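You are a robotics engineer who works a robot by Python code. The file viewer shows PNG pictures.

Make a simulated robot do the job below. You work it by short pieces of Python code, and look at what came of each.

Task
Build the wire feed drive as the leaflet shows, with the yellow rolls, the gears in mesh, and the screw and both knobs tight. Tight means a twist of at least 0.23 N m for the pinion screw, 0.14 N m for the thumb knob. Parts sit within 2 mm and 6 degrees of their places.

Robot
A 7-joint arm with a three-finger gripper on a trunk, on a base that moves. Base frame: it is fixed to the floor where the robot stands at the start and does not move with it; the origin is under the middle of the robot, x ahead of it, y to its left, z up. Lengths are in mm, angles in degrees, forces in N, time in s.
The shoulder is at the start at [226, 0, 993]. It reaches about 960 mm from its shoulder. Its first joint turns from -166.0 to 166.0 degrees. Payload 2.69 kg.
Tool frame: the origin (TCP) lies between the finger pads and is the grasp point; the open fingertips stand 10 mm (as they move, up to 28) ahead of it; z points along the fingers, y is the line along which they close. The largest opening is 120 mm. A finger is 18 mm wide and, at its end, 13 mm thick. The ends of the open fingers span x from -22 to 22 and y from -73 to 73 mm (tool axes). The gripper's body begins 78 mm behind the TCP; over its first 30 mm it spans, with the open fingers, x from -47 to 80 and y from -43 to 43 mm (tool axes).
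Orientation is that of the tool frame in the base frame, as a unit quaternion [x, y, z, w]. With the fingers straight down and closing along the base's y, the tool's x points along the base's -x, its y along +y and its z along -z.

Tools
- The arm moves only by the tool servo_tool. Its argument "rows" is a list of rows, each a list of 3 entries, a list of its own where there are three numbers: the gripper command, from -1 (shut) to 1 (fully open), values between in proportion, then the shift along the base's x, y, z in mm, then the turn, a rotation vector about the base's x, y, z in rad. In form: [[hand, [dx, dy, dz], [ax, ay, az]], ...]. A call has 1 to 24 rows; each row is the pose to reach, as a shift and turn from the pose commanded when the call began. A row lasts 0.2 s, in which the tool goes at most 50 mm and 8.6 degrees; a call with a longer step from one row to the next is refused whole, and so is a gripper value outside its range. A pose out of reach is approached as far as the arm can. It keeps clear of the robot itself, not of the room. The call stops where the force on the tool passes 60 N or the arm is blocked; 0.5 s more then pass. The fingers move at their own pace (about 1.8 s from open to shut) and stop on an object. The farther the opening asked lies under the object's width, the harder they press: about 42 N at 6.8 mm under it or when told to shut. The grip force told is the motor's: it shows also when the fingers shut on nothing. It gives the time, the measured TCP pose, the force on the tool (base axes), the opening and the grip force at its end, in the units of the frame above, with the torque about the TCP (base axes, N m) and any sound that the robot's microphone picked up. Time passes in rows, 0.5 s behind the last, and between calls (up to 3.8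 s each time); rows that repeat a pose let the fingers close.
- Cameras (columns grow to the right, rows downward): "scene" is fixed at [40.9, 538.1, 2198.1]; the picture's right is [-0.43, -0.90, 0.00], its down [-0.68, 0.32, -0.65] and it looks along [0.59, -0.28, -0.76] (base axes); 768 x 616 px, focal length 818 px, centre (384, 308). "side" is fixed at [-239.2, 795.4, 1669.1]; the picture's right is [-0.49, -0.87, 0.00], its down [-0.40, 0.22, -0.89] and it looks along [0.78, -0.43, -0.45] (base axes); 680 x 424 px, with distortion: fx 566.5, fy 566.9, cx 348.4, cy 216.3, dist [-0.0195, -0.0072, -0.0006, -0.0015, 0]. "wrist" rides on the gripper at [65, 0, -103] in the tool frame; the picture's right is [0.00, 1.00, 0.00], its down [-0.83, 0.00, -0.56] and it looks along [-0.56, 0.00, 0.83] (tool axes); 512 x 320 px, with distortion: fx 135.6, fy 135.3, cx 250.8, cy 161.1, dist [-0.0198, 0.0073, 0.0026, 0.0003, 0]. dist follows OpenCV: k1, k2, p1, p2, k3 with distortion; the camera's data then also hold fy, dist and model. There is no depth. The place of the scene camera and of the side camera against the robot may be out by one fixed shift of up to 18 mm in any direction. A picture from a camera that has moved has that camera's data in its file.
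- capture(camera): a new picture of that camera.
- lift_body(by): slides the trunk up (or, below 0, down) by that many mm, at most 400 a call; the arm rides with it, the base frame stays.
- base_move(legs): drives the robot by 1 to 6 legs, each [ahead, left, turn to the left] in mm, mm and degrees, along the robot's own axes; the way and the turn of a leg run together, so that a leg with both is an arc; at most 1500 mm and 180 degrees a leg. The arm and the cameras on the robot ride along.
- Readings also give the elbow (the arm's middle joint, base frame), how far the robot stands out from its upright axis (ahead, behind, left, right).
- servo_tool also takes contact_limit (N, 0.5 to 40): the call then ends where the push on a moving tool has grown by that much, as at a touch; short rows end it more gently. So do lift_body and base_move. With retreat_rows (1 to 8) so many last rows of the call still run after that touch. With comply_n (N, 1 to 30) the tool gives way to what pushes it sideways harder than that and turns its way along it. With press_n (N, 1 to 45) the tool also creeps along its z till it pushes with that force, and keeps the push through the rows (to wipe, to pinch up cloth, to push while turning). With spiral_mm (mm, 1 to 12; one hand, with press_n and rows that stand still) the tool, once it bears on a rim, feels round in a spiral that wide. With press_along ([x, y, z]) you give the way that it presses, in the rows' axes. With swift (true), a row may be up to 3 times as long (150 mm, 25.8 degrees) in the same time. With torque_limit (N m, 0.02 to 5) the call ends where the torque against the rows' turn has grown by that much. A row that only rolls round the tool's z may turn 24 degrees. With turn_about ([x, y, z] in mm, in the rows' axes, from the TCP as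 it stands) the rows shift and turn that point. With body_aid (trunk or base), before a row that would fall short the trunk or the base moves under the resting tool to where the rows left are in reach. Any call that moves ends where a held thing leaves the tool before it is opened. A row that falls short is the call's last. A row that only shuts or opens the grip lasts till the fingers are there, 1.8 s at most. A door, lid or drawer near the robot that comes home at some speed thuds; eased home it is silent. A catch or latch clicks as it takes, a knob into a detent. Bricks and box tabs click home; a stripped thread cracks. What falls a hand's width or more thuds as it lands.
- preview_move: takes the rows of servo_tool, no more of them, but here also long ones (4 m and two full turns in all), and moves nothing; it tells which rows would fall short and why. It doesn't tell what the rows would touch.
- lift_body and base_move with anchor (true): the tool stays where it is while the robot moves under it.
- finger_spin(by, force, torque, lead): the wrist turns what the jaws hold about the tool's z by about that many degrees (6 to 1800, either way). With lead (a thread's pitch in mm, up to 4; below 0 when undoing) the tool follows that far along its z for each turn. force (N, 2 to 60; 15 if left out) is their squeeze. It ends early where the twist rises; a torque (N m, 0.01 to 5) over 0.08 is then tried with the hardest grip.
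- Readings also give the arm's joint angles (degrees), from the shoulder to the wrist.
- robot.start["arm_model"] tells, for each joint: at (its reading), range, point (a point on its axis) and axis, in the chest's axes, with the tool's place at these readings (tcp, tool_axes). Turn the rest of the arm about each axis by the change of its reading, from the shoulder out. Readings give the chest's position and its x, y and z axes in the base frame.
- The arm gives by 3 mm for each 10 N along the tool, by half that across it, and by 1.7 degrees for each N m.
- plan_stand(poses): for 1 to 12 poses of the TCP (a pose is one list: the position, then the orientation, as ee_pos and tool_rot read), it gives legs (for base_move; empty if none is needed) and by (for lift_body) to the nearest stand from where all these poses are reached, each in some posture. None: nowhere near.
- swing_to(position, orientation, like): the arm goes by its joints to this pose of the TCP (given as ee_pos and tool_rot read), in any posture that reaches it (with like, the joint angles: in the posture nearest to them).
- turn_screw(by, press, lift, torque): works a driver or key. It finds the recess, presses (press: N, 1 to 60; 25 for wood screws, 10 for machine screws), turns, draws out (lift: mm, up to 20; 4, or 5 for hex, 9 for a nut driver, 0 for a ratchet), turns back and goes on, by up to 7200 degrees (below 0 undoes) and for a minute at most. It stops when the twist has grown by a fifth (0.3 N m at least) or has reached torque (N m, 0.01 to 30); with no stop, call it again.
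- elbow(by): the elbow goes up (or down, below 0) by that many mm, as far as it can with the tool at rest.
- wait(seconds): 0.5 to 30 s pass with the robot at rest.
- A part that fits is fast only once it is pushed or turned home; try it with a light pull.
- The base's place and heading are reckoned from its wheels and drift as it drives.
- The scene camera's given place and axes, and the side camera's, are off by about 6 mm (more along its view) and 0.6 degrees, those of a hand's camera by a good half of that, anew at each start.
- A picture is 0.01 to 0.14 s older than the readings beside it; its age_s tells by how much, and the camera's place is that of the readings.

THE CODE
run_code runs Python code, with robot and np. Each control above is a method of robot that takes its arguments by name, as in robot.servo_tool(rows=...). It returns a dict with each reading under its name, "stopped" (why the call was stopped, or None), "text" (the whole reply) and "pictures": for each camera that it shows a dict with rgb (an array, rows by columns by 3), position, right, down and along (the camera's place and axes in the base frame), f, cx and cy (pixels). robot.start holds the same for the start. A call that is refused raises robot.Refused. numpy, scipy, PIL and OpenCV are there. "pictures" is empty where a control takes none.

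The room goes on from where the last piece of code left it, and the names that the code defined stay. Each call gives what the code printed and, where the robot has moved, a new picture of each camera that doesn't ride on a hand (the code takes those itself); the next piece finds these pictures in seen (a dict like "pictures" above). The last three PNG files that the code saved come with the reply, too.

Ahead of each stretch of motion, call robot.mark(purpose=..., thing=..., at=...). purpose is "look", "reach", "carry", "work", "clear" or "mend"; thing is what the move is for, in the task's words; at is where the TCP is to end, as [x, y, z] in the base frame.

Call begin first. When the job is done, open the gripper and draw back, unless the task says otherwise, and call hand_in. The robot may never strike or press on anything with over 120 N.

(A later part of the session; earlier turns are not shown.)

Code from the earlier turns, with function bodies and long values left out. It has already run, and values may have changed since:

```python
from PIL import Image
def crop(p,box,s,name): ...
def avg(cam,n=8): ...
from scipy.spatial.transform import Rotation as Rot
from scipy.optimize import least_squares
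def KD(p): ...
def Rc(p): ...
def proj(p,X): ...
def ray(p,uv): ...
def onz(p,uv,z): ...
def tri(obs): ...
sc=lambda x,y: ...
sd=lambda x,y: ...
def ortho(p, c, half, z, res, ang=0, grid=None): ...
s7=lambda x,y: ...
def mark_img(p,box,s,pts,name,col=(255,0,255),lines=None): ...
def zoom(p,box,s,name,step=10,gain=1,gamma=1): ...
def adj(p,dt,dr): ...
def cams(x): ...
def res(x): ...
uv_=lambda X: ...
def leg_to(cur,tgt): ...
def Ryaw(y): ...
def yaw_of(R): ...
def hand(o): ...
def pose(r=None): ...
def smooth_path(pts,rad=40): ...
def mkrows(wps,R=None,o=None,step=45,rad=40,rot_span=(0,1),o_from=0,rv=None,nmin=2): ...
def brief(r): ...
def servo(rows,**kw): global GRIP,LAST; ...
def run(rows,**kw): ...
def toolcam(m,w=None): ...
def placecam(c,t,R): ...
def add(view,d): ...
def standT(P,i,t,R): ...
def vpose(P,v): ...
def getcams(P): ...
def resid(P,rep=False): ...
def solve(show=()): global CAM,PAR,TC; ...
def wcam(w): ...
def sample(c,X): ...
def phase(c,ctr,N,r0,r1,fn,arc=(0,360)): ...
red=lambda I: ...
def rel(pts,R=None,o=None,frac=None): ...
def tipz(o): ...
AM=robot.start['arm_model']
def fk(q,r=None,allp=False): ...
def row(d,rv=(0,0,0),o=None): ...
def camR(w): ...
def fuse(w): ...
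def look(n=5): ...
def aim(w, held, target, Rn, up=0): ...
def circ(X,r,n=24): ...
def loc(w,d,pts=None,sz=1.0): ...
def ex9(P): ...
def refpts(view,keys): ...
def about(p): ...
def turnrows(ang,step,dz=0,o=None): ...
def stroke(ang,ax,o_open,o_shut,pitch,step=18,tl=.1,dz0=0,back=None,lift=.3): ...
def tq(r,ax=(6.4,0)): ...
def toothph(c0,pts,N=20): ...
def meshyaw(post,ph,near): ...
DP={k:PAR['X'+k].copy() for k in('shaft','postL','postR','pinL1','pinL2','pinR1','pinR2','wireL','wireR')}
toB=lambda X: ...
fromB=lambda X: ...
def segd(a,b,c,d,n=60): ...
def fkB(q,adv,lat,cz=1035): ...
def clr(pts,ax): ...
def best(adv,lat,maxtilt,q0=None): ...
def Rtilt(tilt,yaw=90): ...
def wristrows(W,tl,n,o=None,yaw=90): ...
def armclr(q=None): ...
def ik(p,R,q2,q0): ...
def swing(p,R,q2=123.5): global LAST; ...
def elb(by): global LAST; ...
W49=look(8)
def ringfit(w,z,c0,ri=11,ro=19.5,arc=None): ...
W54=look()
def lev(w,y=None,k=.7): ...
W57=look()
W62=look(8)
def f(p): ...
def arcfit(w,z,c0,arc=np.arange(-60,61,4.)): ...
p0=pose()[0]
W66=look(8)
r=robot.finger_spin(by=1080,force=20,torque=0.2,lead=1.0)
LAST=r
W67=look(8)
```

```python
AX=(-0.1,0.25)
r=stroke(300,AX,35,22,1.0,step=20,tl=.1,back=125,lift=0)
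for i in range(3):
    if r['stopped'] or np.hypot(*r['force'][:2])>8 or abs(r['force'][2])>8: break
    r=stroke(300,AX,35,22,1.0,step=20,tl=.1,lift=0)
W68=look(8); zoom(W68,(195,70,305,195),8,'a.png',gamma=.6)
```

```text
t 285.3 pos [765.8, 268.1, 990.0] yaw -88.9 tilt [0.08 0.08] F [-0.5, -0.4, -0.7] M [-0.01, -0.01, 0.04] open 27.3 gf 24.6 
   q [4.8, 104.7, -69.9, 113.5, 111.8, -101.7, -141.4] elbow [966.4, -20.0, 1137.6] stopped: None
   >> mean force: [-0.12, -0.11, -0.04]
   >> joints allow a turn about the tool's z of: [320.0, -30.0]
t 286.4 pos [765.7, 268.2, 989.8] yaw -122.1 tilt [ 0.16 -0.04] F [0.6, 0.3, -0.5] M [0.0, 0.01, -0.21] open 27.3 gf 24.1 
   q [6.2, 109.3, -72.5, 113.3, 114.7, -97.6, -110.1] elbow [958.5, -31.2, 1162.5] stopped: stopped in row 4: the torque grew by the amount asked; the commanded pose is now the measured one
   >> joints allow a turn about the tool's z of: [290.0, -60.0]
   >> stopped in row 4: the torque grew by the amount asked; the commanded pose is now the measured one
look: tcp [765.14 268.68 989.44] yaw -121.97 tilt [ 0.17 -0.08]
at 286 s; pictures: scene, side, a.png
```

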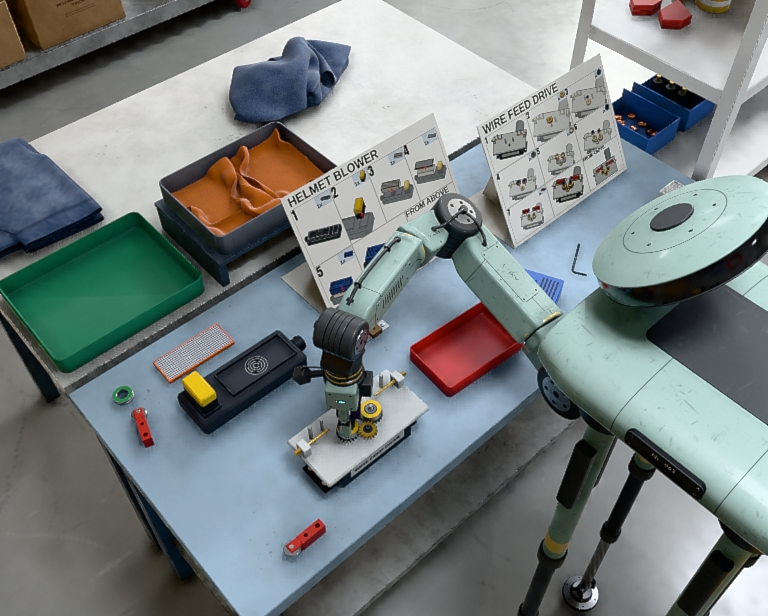

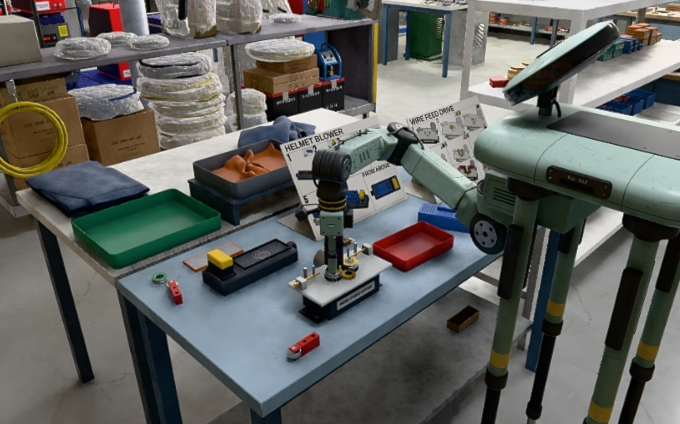

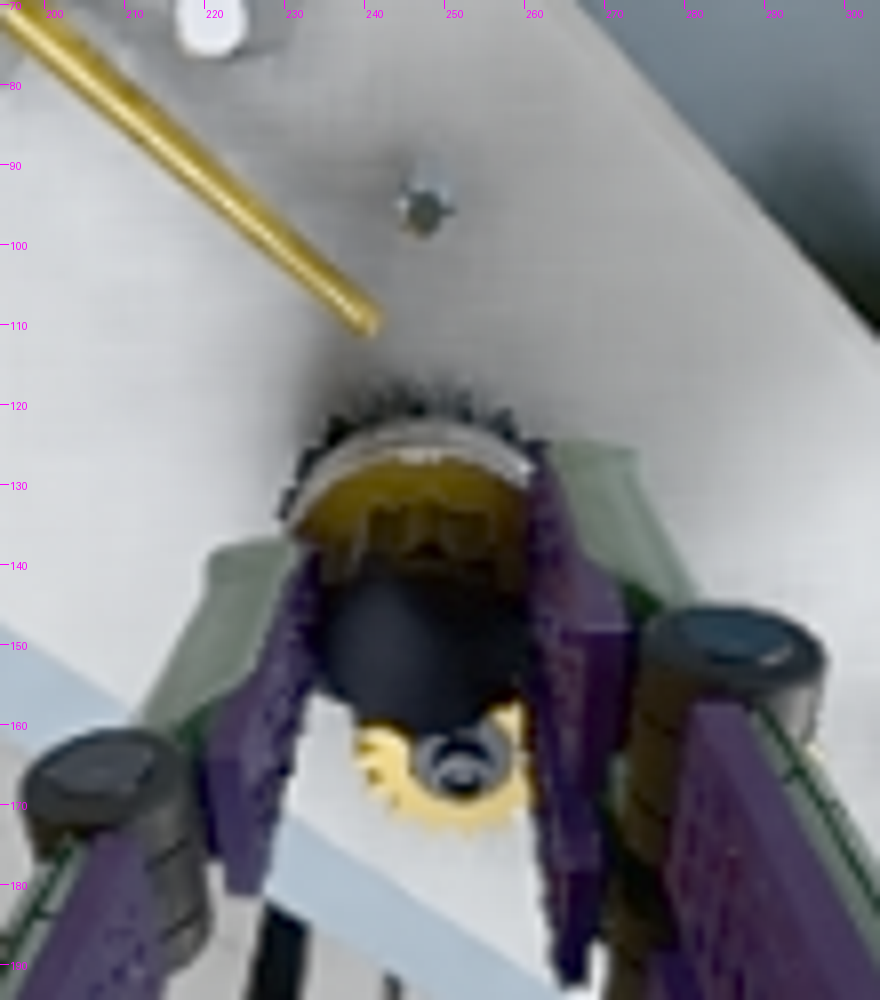

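```python
zoom(W67,(222,115,274,168),18,'a.png',gamma=.5)
Dx=avg('side',10); zoom(Dx,(312,250,368,292),18,'b.png',gamma=.7)
def outfit(w,z,c0,arc,free=True):
    c=dict(TC); c['rgb']=w['rgb']; ctr=np.array(c0[:2],float); a=np.radians(arc); rad=18.95
    for it in range(4):
        rr=np.linspace(rad-3,rad+3,61)
        X=np.stack([ctr[0]+np.outer(rr,np.cos(a)),ctr[1]+np.outer(rr,np.sin(a)),np.full((61,len(a)),z)],-1)
        s=sample(c,X); v=(s[...,0]+s[...,1])/2-s[...,2]; g=np.clip(-np.gradient(v,axis=0),0,None)**3
        e=(g*rr[:,None]).sum(0)/(g.sum(0)+1e-9); P=ctr+np.c_[e*np.cos(a),e*np.sin(a)]
        f=least_squares(lambda p:np.r_[np.hypot(*(P-p[:2]).T)-p[2],(p[2]-18.95)*(0 if free else 30)],[*ctr,rad],loss='soft_l1',f_scale=.2); ctr,rad=f.x[:2],f.x[2]
    print('out',ctr.round(2),'r %.2f z %.1f rms %.2f'%(rad,z,f.fun.std())); return np.r_[ctr,z]
for z in (31,32,33): outfit(W67,z,(0,0),np.arange(-115,116,4.))
print(W67['tcp'])
```

```text
out [-0.05  1.07] r 19.31 z 31.0 rms 0.53
out [-0.54  1.06] r 19.46 z 32.0 rms 0.53
out [-1.03  1.04] r 19.61 z 33.0 rms 0.54
[766.39 269.69 989.52]
at 286 s; pictures: a.png, b.png
```

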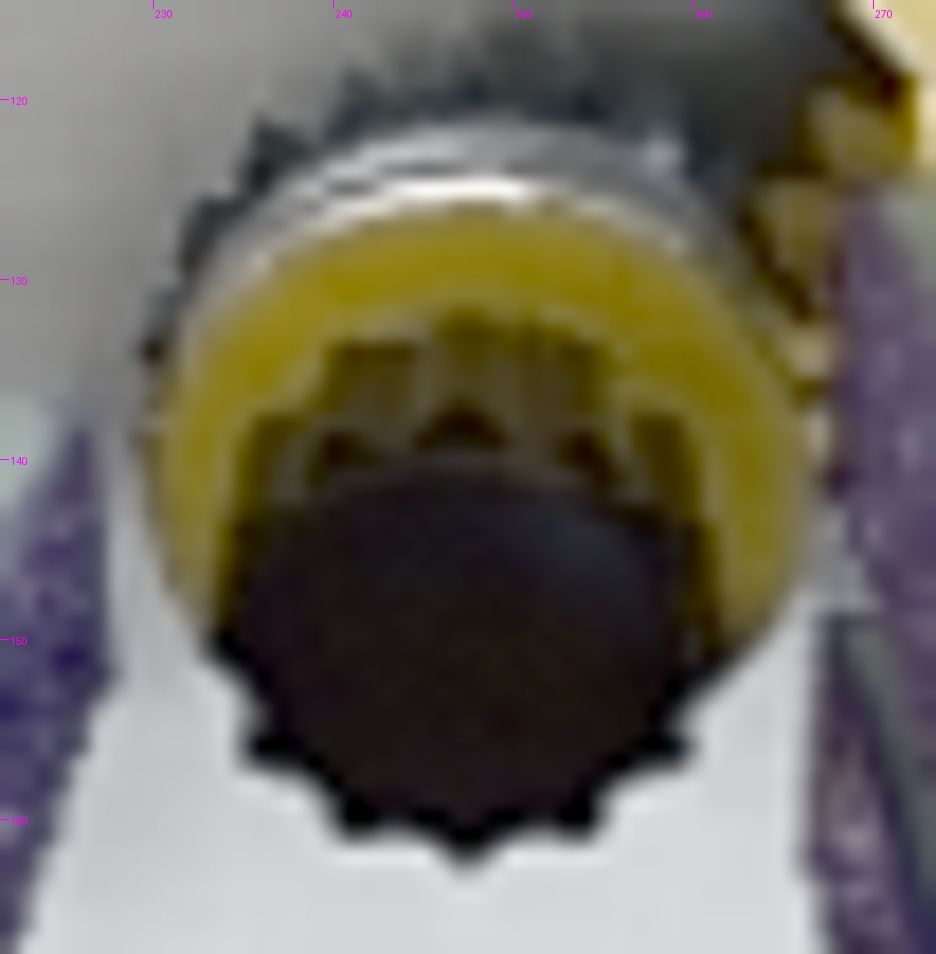

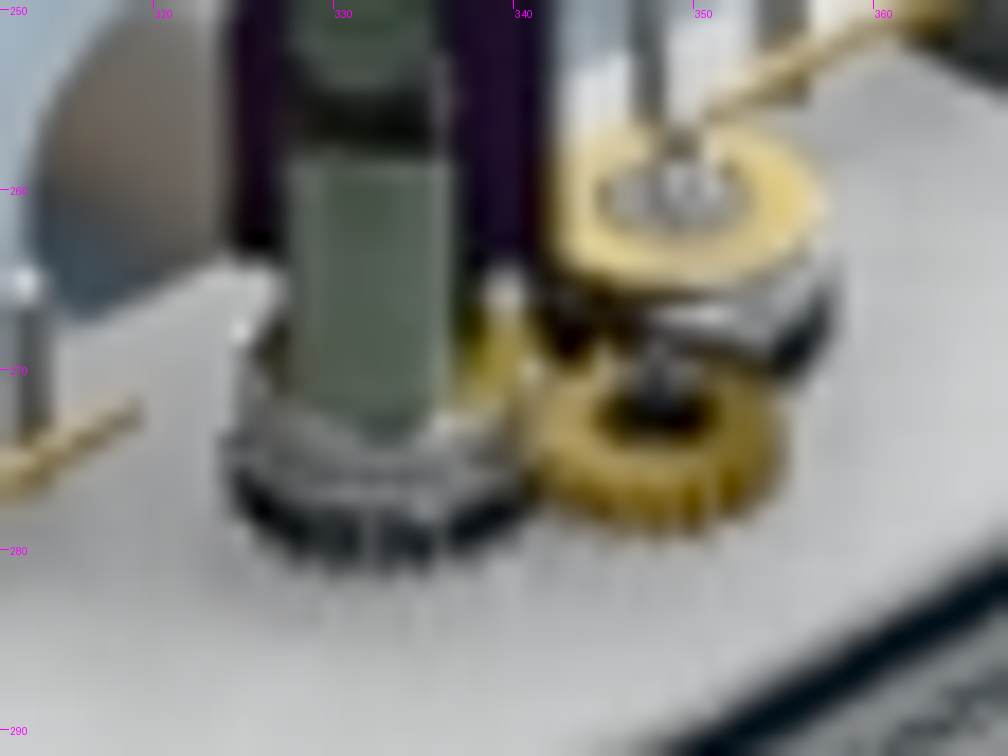

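```python
def knobfit(tips,bot,r_=14.46,h=13.65):
    def f(p):
        x,y,z,ph=p
        return np.ravel([proj(TC,np.array([x+r_*np.cos(np.radians(a+ph)),y+r_*np.sin(np.radians(a+ph)),zz]))-uv for dd,zz in ((tips,z-h),(bot,z)) for a,uv in dd.items()])
    s=least_squares(f,[0,0,30,0]); print('knob',s.x.round(2),s.fun.std().round(2)); return s.x
k=knobfit({180:(247.4,162.9),-150:(240.4,161.4),150:(254.5,161.2),-120:(234.9,157),120:(259.9,156.9),0:(247.1,136.8)},{0:(247.3,131.6),-30:(239.9,133.4),30:(254.7,133.2),-60:(235.5,137.6),60:(259.3,137.5)})
for z in (29,30,31,32,33): print(z,onz(TC,(247.5,125.8),z)[0]-18.95,onz(TC,(247.5,121.3),z+12)[0]-20)
zoom(W62,(228,112,266,150),20,'a.png',gamma=.5)
```

```text
knob [-0.51  0.26 29.56 -0.26] 0.2
29 0.8846852929421694 0.5766699244234346
30 0.5428355146796555 0.26923719187582407
31 0.20098573641714168 -0.03819554067178643
32 -0.14086404184537216 -0.3456282732193898
33 -0.482713820107886 -0.6530610057670003
at 286 s; pictures: a.png
```

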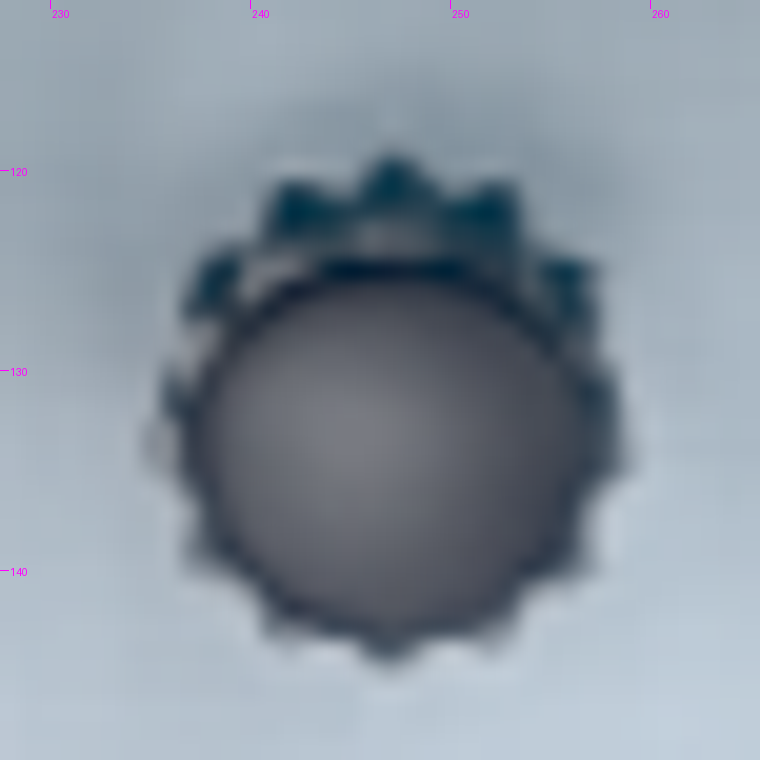

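```python
r=servo(turnrows(-10,2.5),turn_about=about(AX),torque_limit=.5)
W69=look(10)
def side(ws,box,s,name,gamma=.5):
    ims=[zoom(w,box,s,None,gamma=gamma) for w in ws]; im=Image.new('RGB',(sum(i.width for i in ims),ims[0].height)); x=0
    for i in ims: im.paste(i,(x,0)); x+=i.width
    im.save(name)
side([W68,W69],(226,118,270,170),15,'a.png')
```

```text
t 287.8 pos [765.8, 268.3, 989.8] yaw -131.3 tilt [-0.01 -0.26] F [1.0, 0.7, 1.0] M [-0.1, -0.15, 0.23] open 27.6 gf 24.9 
   q [6.4, 110.2, -73.0, 113.2, 115.4, -96.9, -101.3] elbow [957.0, -30.2, 1169.0] stopped: None
   >> joints allow a turn about the tool's z of: [280.0, -70.0]
look: tcp [765.69 268.7  989.06] yaw -131.27 tilt [-0.01 -0.25]
at 288 s; pictures: scene, side, a.png
```

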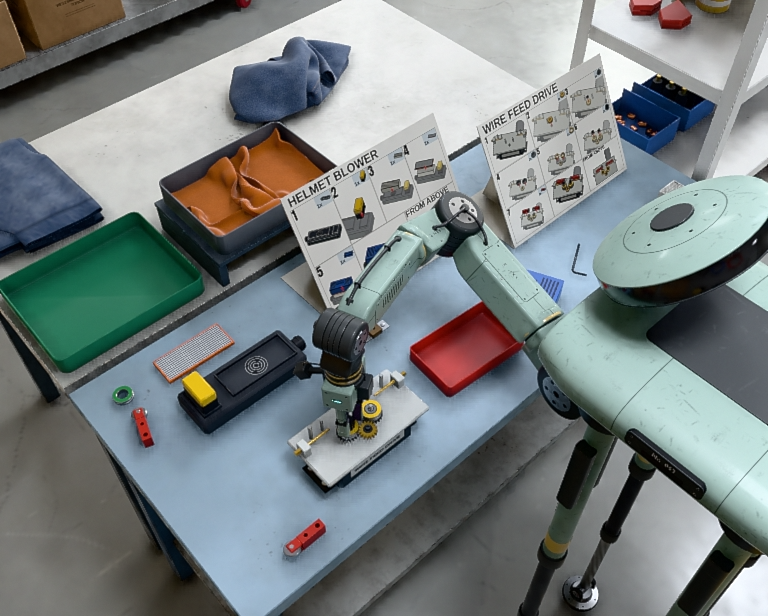

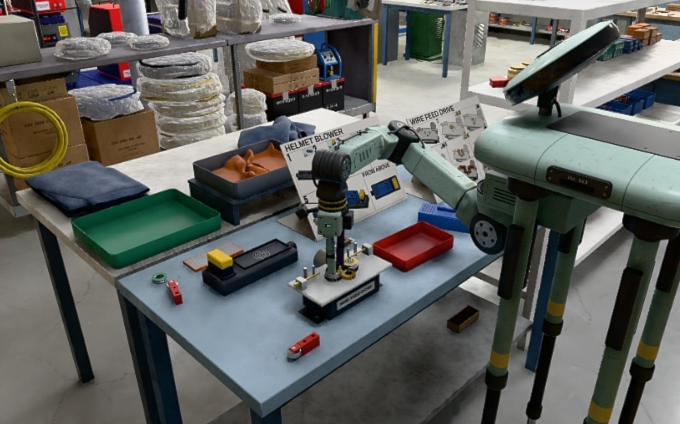

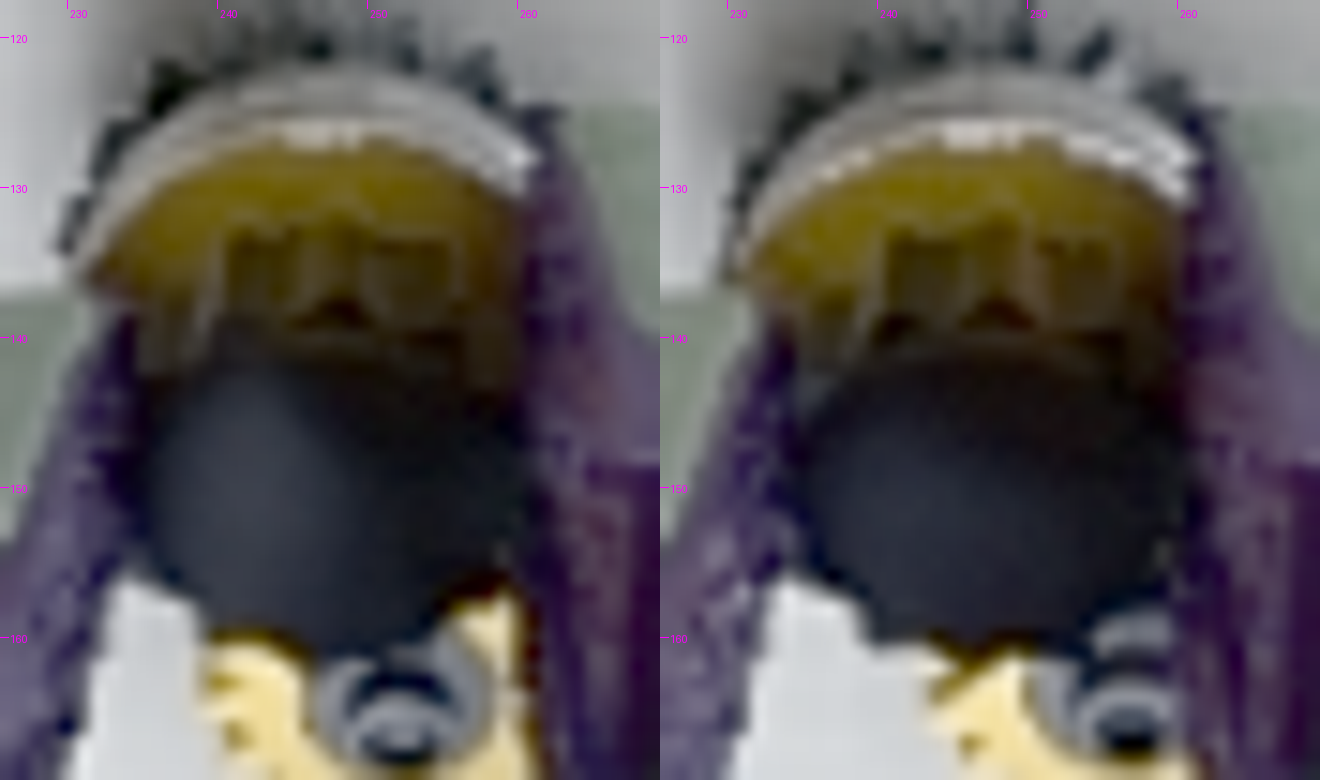

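```python
c=robot.capture(camera='wrist'); print(c.keys()); print(c['text'])
zoom(W67,(262,72,312,126),18,'a.png',gamma=2.0)
zoom(W54,(194,84,226,116),25,'b.png',gamma=1.0)
```

```text
dict_keys(['stopped', 'text', 'taken', 'pictures'])
taken
at 288 s; pictures: a.png, b.png
```

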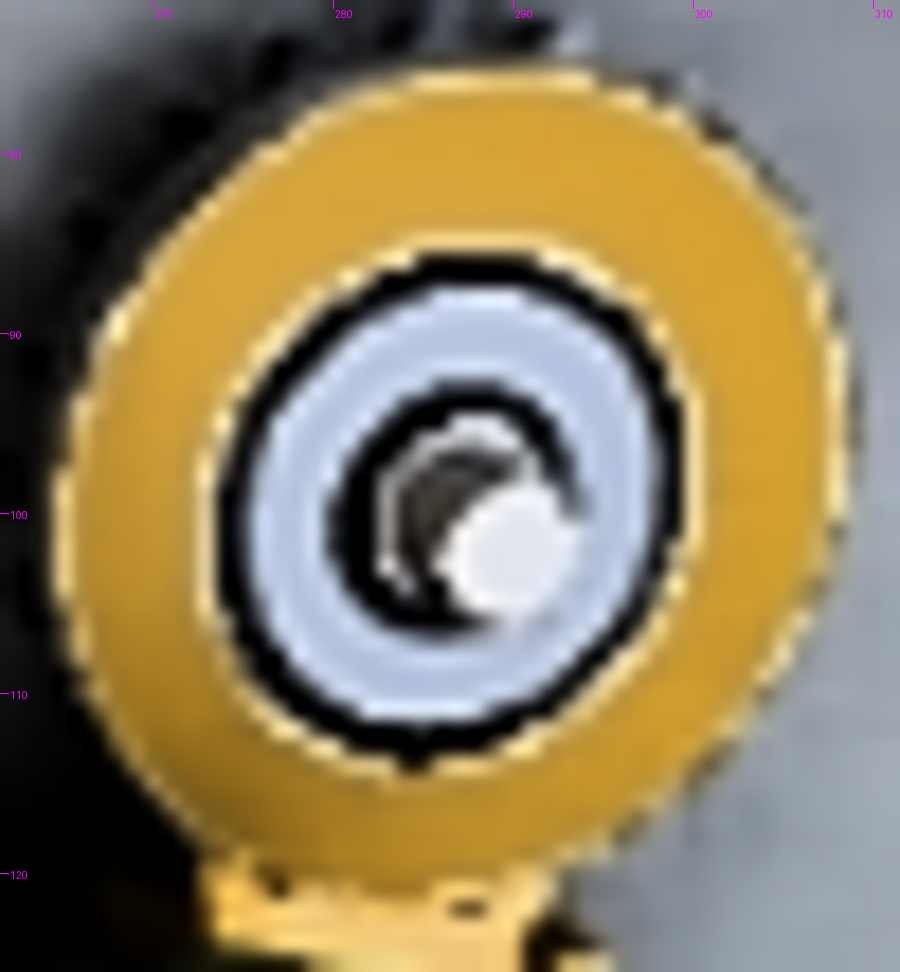

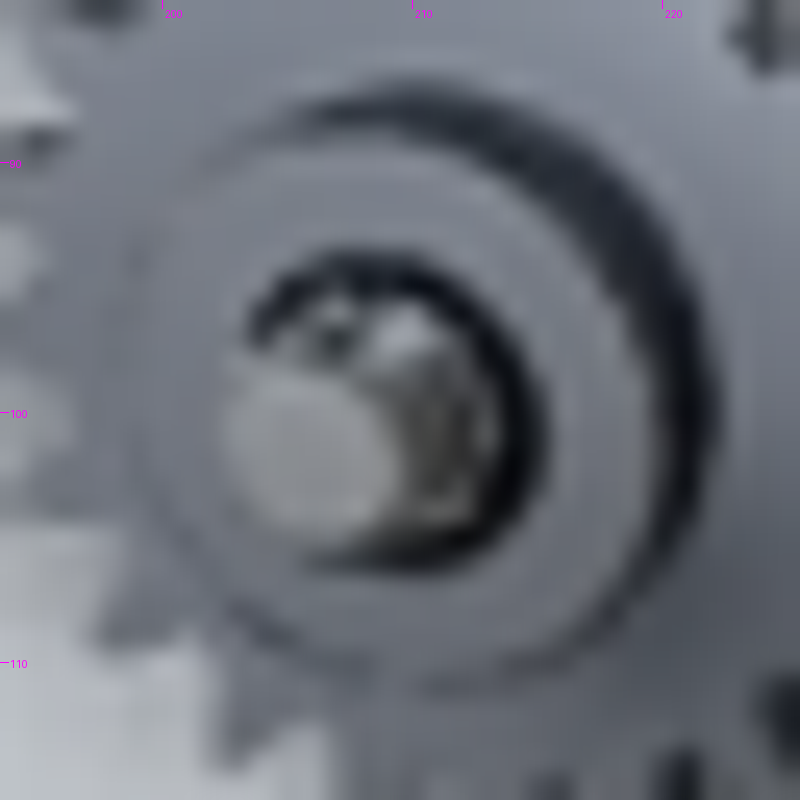

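```python
print(onz(wcam(W57),(409.5,133),874.3))
p0=pose()[0]
robot.mark(purpose='clear',thing='first thumb knob',at=[p0[0],p0[1],1022])
r=servo([row([0,0,0],o=36),row([0,0,10],o=36),row([0,0,32],o=43)])
W70=look(8); zoom(W70,(200,85,300,185),9,'b.png',gamma=.6)
K2=np.array([889.0,-514.5,874.3])+[-1.5,1.5,0]
robot.mark(purpose='reach',thing='second thumb knob',at=[K2[0],K2[1],891])
rows=mkrows([[p0[0]+25,p0[1]-30,1040],[950,-110,1035],[K2[0]+5,K2[1]+20,1000],[K2[0],K2[1],927]],R=Ryaw(125),o=43,rad=70,rot_span=(0,.85),step=48)
print(len(rows),robot.preview_move(rows=rows[-24:])['text'])
```

```text
[ 885.15 -510.09  874.3 ]
t 289.2 pos [766.8, 268.7, 1020.6] yaw -131.7 tilt [ 0.2  -0.16] F [0.4, 0.4, 0.6] M [0.01, -0.01, 0.02] open 43.1 gf 0.0 
   q [6.4, 112.8, -70.6, 110.3, 118.4, -99.0, -101.9] elbow [948.4, -34.1, 1185.3] stopped: None
   >> joints allow a turn about the tool's z of: [280.0, -70.0]
look: tcp [ 766.08  269.12 1020.4 ] yaw -131.82 tilt [-0.05 -0.19]
20 would fall short: row 17, 18, 19, 20 (row 17: the arm would meet the robot's body; short by 7.0 mm and 1.0 degrees; another posture of the arm reaches the last pose; with body_aid the robot looks for a place from which the rows are in reach)
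at 289 s; pictures: scene, side, b.png
```

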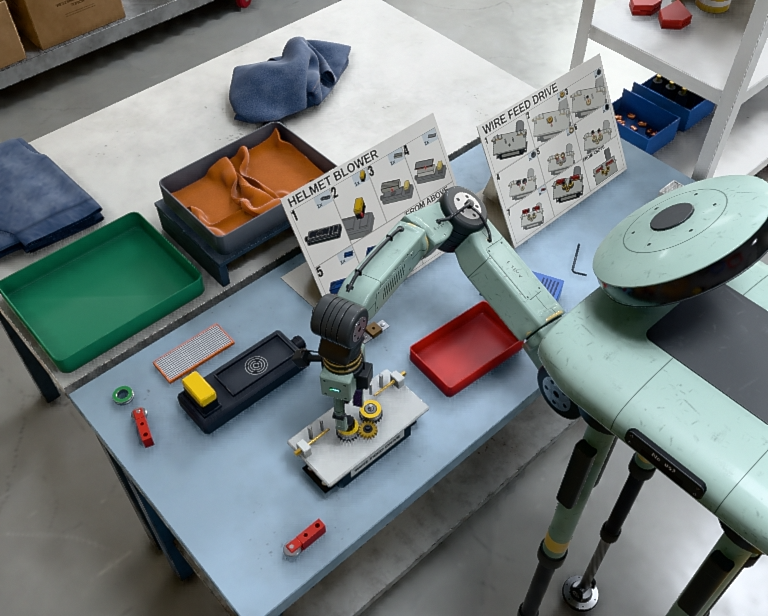

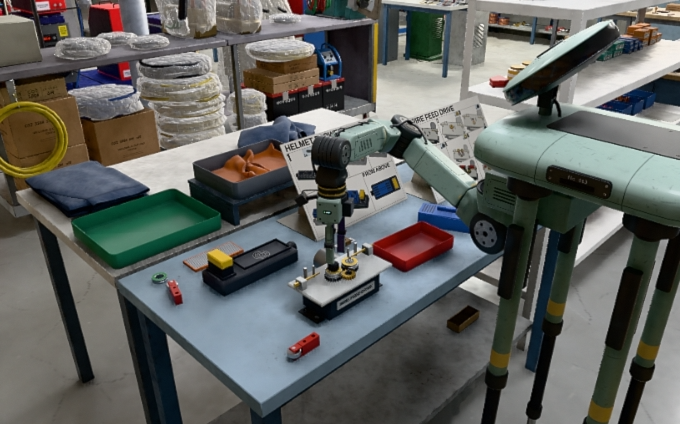

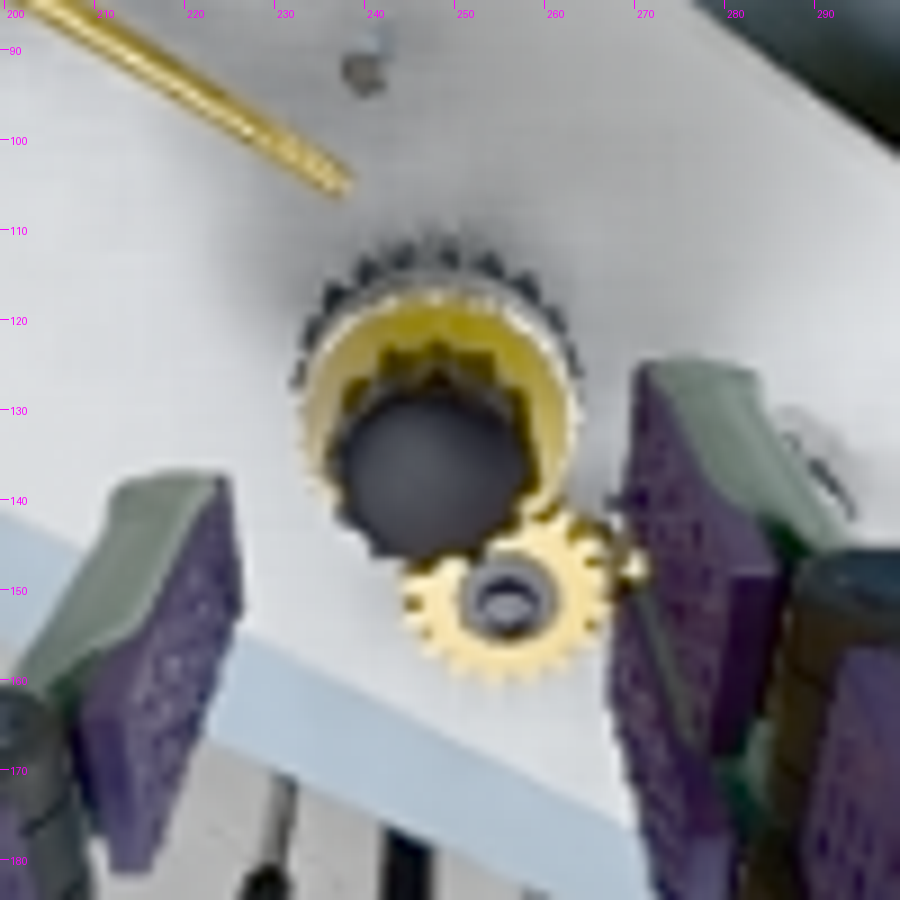

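```python
K2=np.array([886.5,-512,874.3]); p1=pose()[0]
for y in (150,125,100,70,50):
  for mid in ([[950,-110,1035]],[[950,-110,1035],[1000,-420,1000]]):
    rows=mkrows([[p1[0]+25,p1[1]-30,1040]]+mid+[[K2[0]+5,K2[1]+10,960],[K2[0],K2[1],891]],R=Ryaw(y),o=43,rad=70,rot_span=(0,.95),step=49)
    rr=rows if len(rows)<=24 else rows[len(rows)-24:]
    print(y,len(mid),len(rows),robot.preview_move(rows=rr)['text'][:230])
```

```text
150 1 20 would fall short: row 17, 18, 19, 20 (row 17: the arm would meet the robot's body; short by 10.0 mm and 1.0 degrees; another posture of the arm reaches the last pose; with body_aid the robot looks for a place from which the rows a
150 2 20 would fall short: row 18, 19, 20 (row 18: the arm would meet the robot's body; short by 9.0 mm and 1.0 degrees; another posture of the arm reaches the last pose; with body_aid the robot looks for a place from which the rows are in
125 1 20 would fall short: row 17, 18, 19, 20 (row 17: the arm would meet the robot's body; short by 11.0 mm and 1.0 degrees; another posture of the arm reaches the last pose; with body_aid the robot looks for a place from which the rows a
125 2 20 would fall short: row 18, 19, 20 (row 18: the arm would meet the robot's body; short by 12.0 mm and 1.0 degrees; another posture of the arm reaches the last pose; with body_aid the robot looks for a place from which the rows are i
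100 1 20 would fall short: row 17, 18, 19, 20 (row 17: the arm would meet the robot's body; short by 11.0 mm and 2.0 degrees; another posture of the arm reaches the last pose; with body_aid the robot looks for a place from which the rows a
100 2 20 would fall short: row 18, 19, 20 (row 18: the arm would meet the robot's body; short by 11.0 mm and 2.0 degrees; another posture of the arm reaches the last pose; with body_aid the robot looks for a place from which the rows are i
70 1 21 would fall short: row 18, 19, 20, 21 (row 18: the arm would meet the robot's body; short by 18.0 mm and 3.0 degrees; another posture of the arm reaches the last pose; with body_aid the robot looks for a place from which the rows a
70 2 21 would fall short: row 19, 20, 21 (row 19: the arm would meet the robot's body; short by 9.0 mm and 2.0 degrees; another posture of the arm reaches the last pose; with body_aid the robot looks for a place from which the rows are in
50 1 24 would fall short: row 21, 22, 23, 24 (row 21: the arm would meet the robot's body; short by 35.0 mm and 7.0 degrees; another posture of the arm reaches the last pose; with body_aid the robot looks for a place from which the rows a
50 2 24 would fall short: row 22, 23, 24 (row 22: the arm would meet the robot's body; short by 29.0 mm and 6.0 degrees; another posture of the arm reaches the last pose; with body_aid the robot looks for a place from which the rows are i
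at 289 s; pictures: scene, side
```

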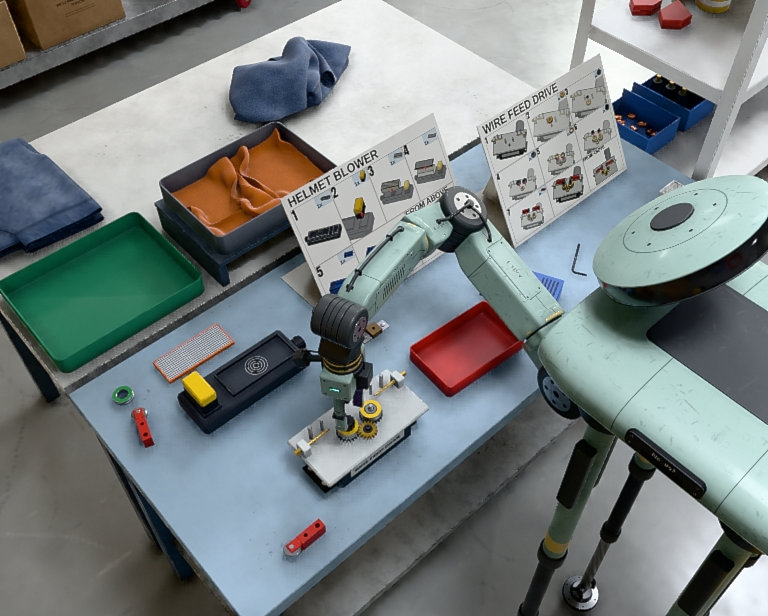

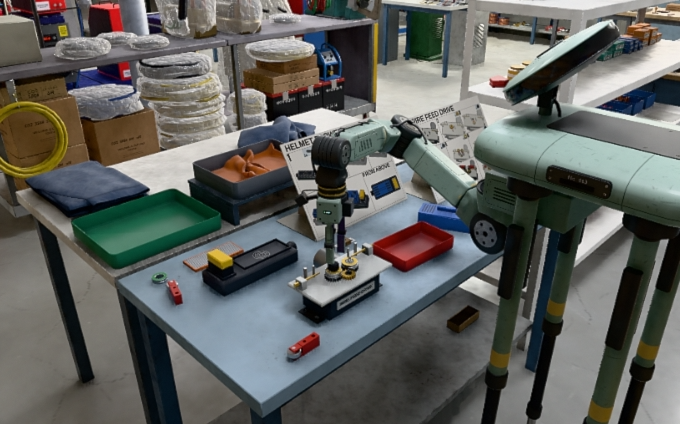

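```python
print([l for l in LAST['text'].split('\n') if l.startswith(('stands','chest','trunk'))])
kb=toB(K2); print(kb)
def test(kk,y=120):
    K=fromB(kk)
    rows=mkrows([[p1[0]+25,p1[1]-30,1040],[950,-110,1035],[K[0]+5,K[1]+10,980],[K[0],K[1],889]],R=Ryaw(y),o=43,rad=70,rot_span=(0,.95),step=49)
    return robot.preview_move(rows=rows[-24:])['text'][:100]
for dx,dy in ((40,0),(60,0),(80,0),(100,0),(130,0),(0,100),(0,200),(60,60),(60,120),(0,-60),(0,-120),(40,-60),(60,-60)):
    print(dx,dy,test(kb+[dx,dy,0]))
for a in (10,15,20,25):
    print('turn',a,test(Rot.from_euler('z',a,degrees=True).apply(kb)))
```

```text
['trunk travel left (down, up): [-610.0, 3.0]', 'stands out: [629.0, 306.0, 395.0, 306.0]', 'chest position: [536.2, -150.5, 1033.4]', 'chest axes: [[0.9608, 0.2772, 0.0], [-0.2772, 0.9608, 0.0], [0.0, 0.0, 1.0]]']
[ 362.03 -438.39  874.3 ]
40 0 every row is in reach
60 0 every row is in reach
80 0 every row is in reach
100 0 every row is in reach
130 0 every row is in reach
0 100 would fall short: row 15, 16, 17, 18 (row 15: the arm would meet the robot's body; short by 12.0 mm 
0 200 would fall short: row 14, 15, 16 (row 14: the arm would meet the robot's body; short by 24.0 mm and 
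60 60 every row is in reach
60 120 every row is in reach
0 -60 every row is in reach
0 -120 every row is in reach
40 -60 every row is in reach
60 -60 every row is in reach
turn 10 every row is in reach
turn 15 every row is in reach
turn 20 every row is in reach
turn 25 every row is in reach
at 289 s; pictures: scene, side
```

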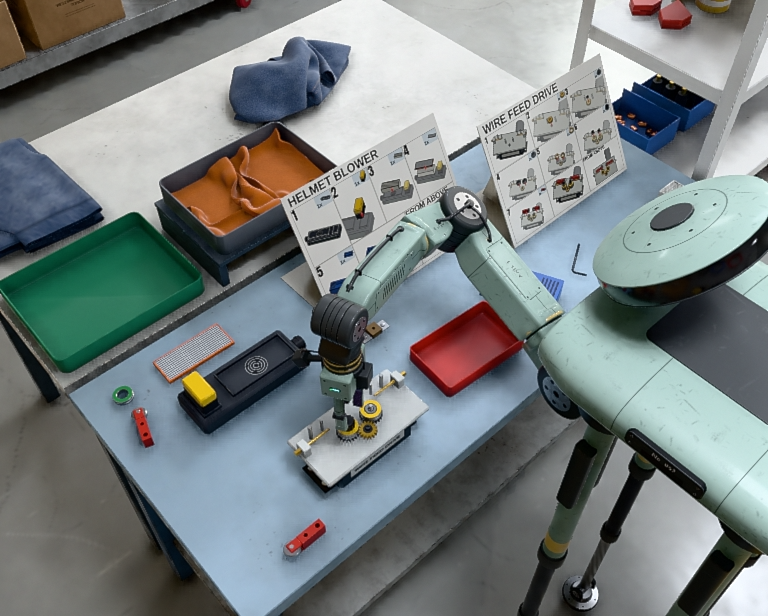

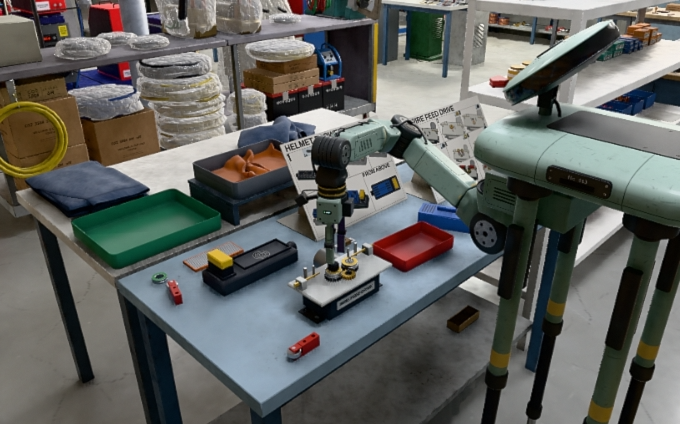

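```python
print(AM['range'])
tg={'K2':(toB([886.5,-512,889]),110),'postR':(toB([782,215,987]),200),'pinsR':(toB([830,182,980]),106),'A':(toB([643,394,905]),107),'B':(toB([972,602,905]),179),'pinsL':(toB([790,320,980]),106)}
print({k:v[0].round() for k,v in tg.items()})
def test2(n,dx,dy):
    K=fromB(tg[n][0]-[dx,dy,0]); y=tg[n][1]
    wp=[[K[0],K[1],1030],K]
    if n=='K2': wp=[[950,-110,1035]]+wp
    rows=mkrows(wp,R=Ryaw(y),rad=70,step=70)
    t=robot.preview_move(rows=rows[-24:])['text']
    return 'ok' if t.startswith('every') else t[t.find('(')+1:][:70]
for dx,dy in ((0,130),(0,180),(20,150),(40,130),(0,220),(-30,220)):
    print(dx,dy,{n:test2(n,dx,dy) for n in tg})
```

```text
[[-164.0, 164.0], [-66.0, 124.0], [-147.0, 147.0], [2.0, 147.0], [-164.0, 164.0], [-115.0, 115.0], [-172.0, 172.0]]
{'K2': array([ 362., -438.,  889.]), 'postR': array([463., 289., 987.]), 'pinsR': array([500., 244., 980.]), 'A': array([379., 500., 905.]), 'B': array([753., 608., 905.]), 'pinsL': array([500., 388., 980.])}
0 130 {'K2': 'ok', 'postR': 'ok', 'pinsR': 'ok', 'A': 'ok', 'B': 'row 5: the arm is stretched; short by 3.0 mm and 0.0 degrees; another ', 'pinsL': 'ok'}
0 180 {'K2': 'ok', 'postR': 'ok', 'pinsR': 'ok', 'A': 'ok', 'B': 'ok', 'pinsL': 'ok'}
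20 150 {'K2': 'ok', 'postR': 'ok', 'pinsR': 'ok', 'A': 'ok', 'B': 'ok', 'pinsL': 'ok'}
40 130 {'K2': "row 13: the arm would meet the robot's body; short by 52.0 mm and 6.0 ", 'postR': 'ok', 'pinsR': 'ok', 'A': 'ok', 'B': 'ok', 'pinsL': 'ok'}
0 220 {'K2': 'ok', 'postR': 'ok', 'pinsR': 'ok', 'A': 'ok', 'B': 'ok', 'pinsL': 'ok'}
-30 220 {'K2': 'ok', 'postR': 'ok', 'pinsR': 'ok', 'A': 'ok', 'B': 'ok', 'pinsL': 'ok'}
at 289 s; pictures: scene, side
```

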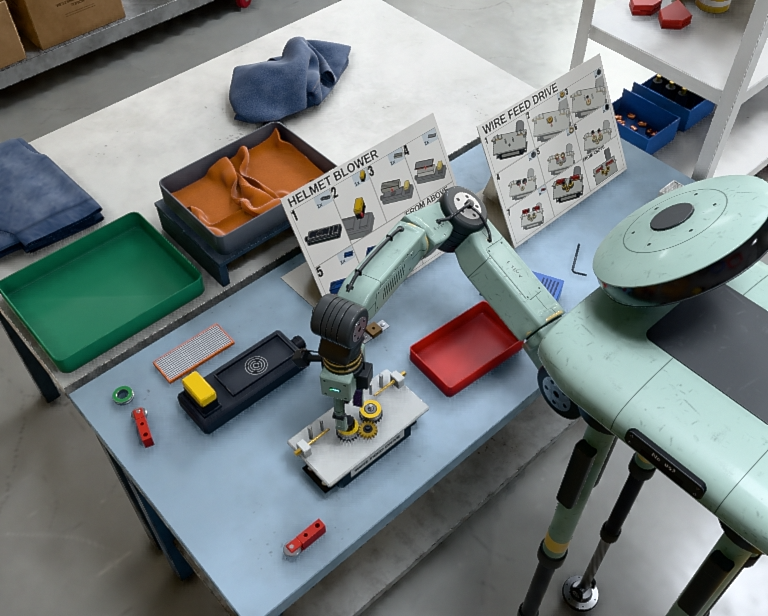

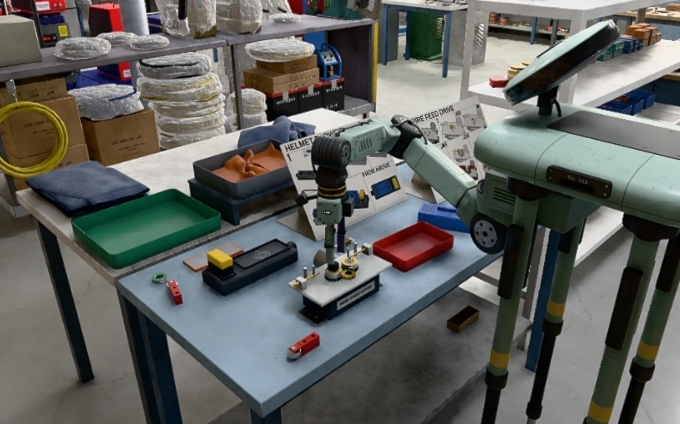

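```python
print([toB(onz(CAM['D'],uv,0)).round() for uv in [(447,322),(458,333),(479,320)]])
print('wheel',toB(onz(CAM['S'],(583,590),100)).round())
K=fromB(tg['postR'][0]-[0,175,0])
for y in (250,100,60):
    rows=mkrows([[K[0],K[1],1030],K],R=Ryaw(y),rad=70,step=70); print(y,robot.preview_move(rows=rows[-24:])['text'][:200])
p1,R1_=pose()
rows=[row([K[0]-p1[0],K[1]-p1[1],10])]+[row(K-p1,[0,0,np.radians(a)]) for a in np.arange(0,-300,-20)]
print(robot.preview_move(rows=rows)['text'][:300])
zoom(W49,(290,40,512,320),4,'a.png',step=50)
```

```text
[array([ 835., -756.,    0.]), array([ 749., -724.,    0.]), array([ 734., -878.,    0.])]
wheel [ 100. -115.  100.]
250 every row is in reach
100 every row is in reach
60 every row is in reach
every row is in reach
at 289 s; pictures: scene, side, a.png
```

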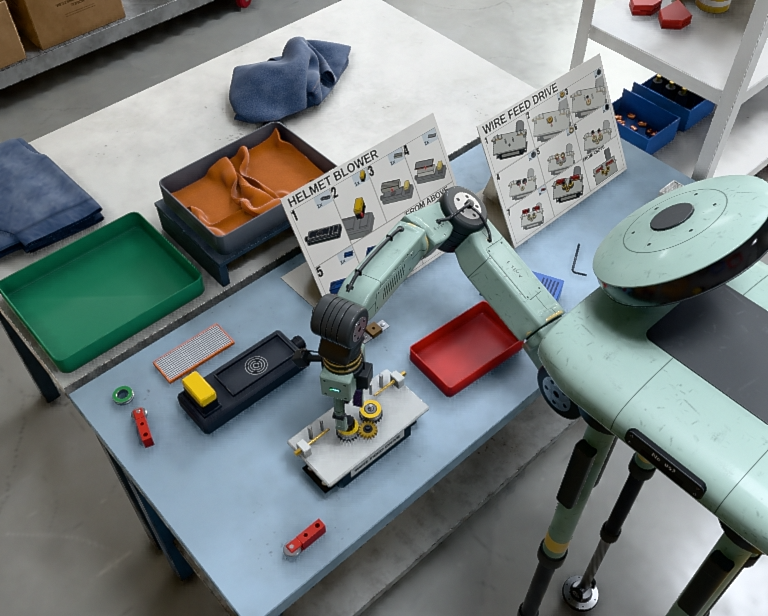

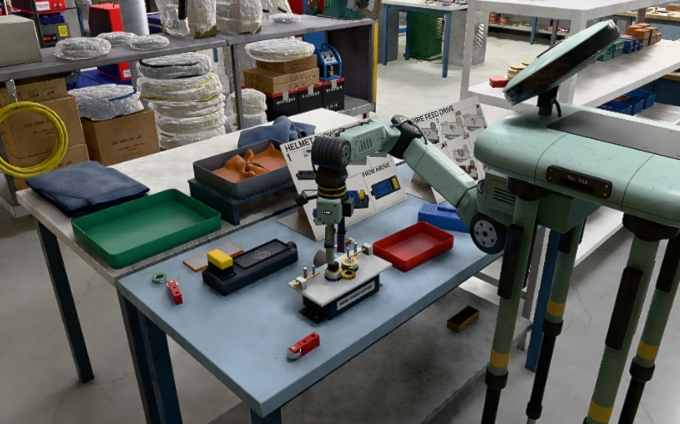

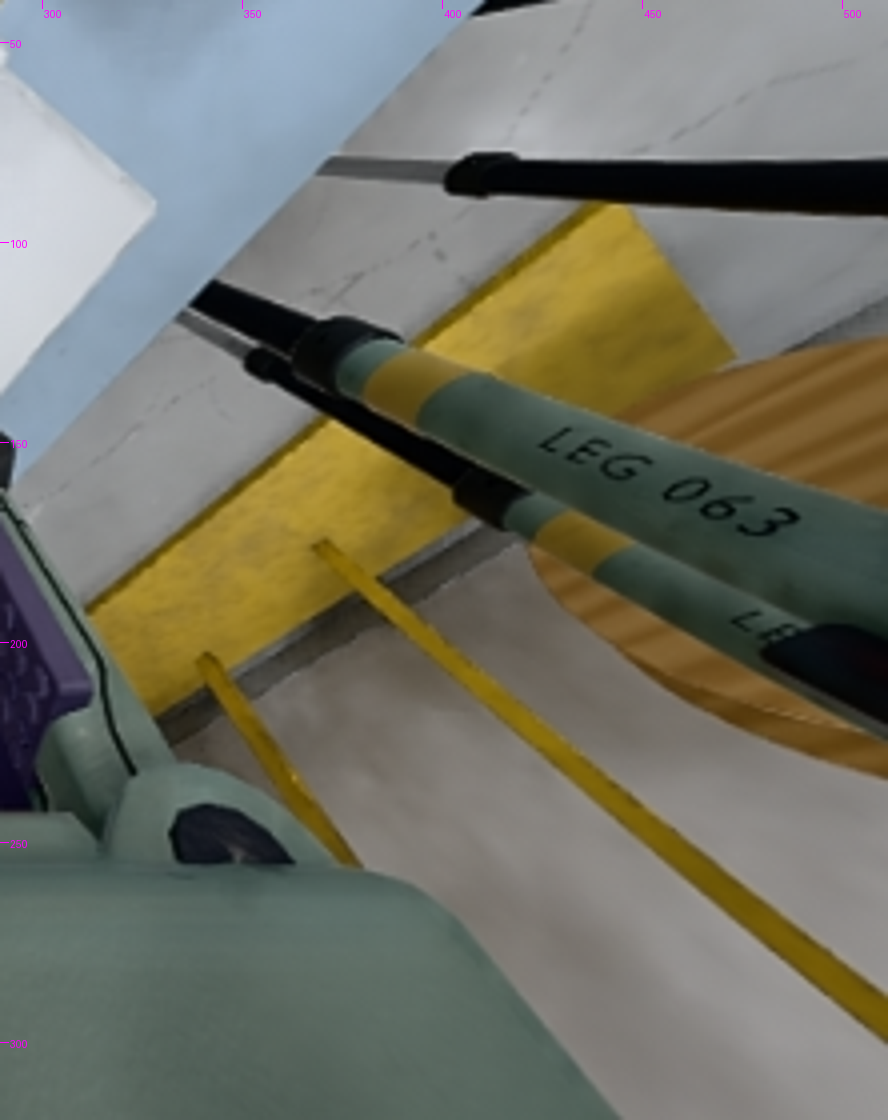

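```python
robot.mark(purpose='reach',thing='second thumb knob',at=[K2[0],K2[1],891])
r=robot.base_move(legs=[[0,175,0]],anchor=True); LAST=r; brief(r); print([l for l in r['text'].split('\n') if l.startswith('robot')])
W71=look(8); zoom(W71,(180,55,320,185),7,'a.png',gamma=.7)
p1=pose()[0]
rows=mkrows([[p1[0]+25,p1[1]-30,1040],[905,60,1035],[K2[0]+8,K2[1]+30,1000],[K2[0],K2[1],927]],R=Ryaw(95),o=43,rad=70,rot_span=(0,.95),step=48)
print(len(rows),robot.preview_move(rows=rows[-24:])['text'])
for k in DP: print(k,proj(wcam(W71),DP[k]+[-3.5,1.3,0]))
```

```text
t 293.3 pos [765.8, 267.9, 1019.4] yaw -131.7 tilt [ 0.2  -0.16] F [-0.5, -1.0, 0.2] M [0.01, 0.01, -0.01] open 43.1 gf 0.1 
   q [34.9, 104.3, -54.7, 130.7, 125.0, -105.4, -106.8] elbow [922.2, -37.8, 1139.2] stopped: None
['robot x, y, heading: [369.9, -21.7, 16.0]']
look: tcp [ 765.25  268.46 1020.07] yaw -131.80 tilt [-0.04 -0.13]
19 every row is in reach
shaft [255.93 150.44]
postL [247.92 134.57]
postR [283.96 155.81]
pinL1 [216.51  74.99]
pinL2 [240.74  91.15]
pinR1 [335.99 156.61]
pinR2 [320.45 145.73]
wireL [238.37 104.52]
wireR [305.07 147.57]
washer [255.97 151.  ]
at 293 s; pictures: scene, side, a.png
```

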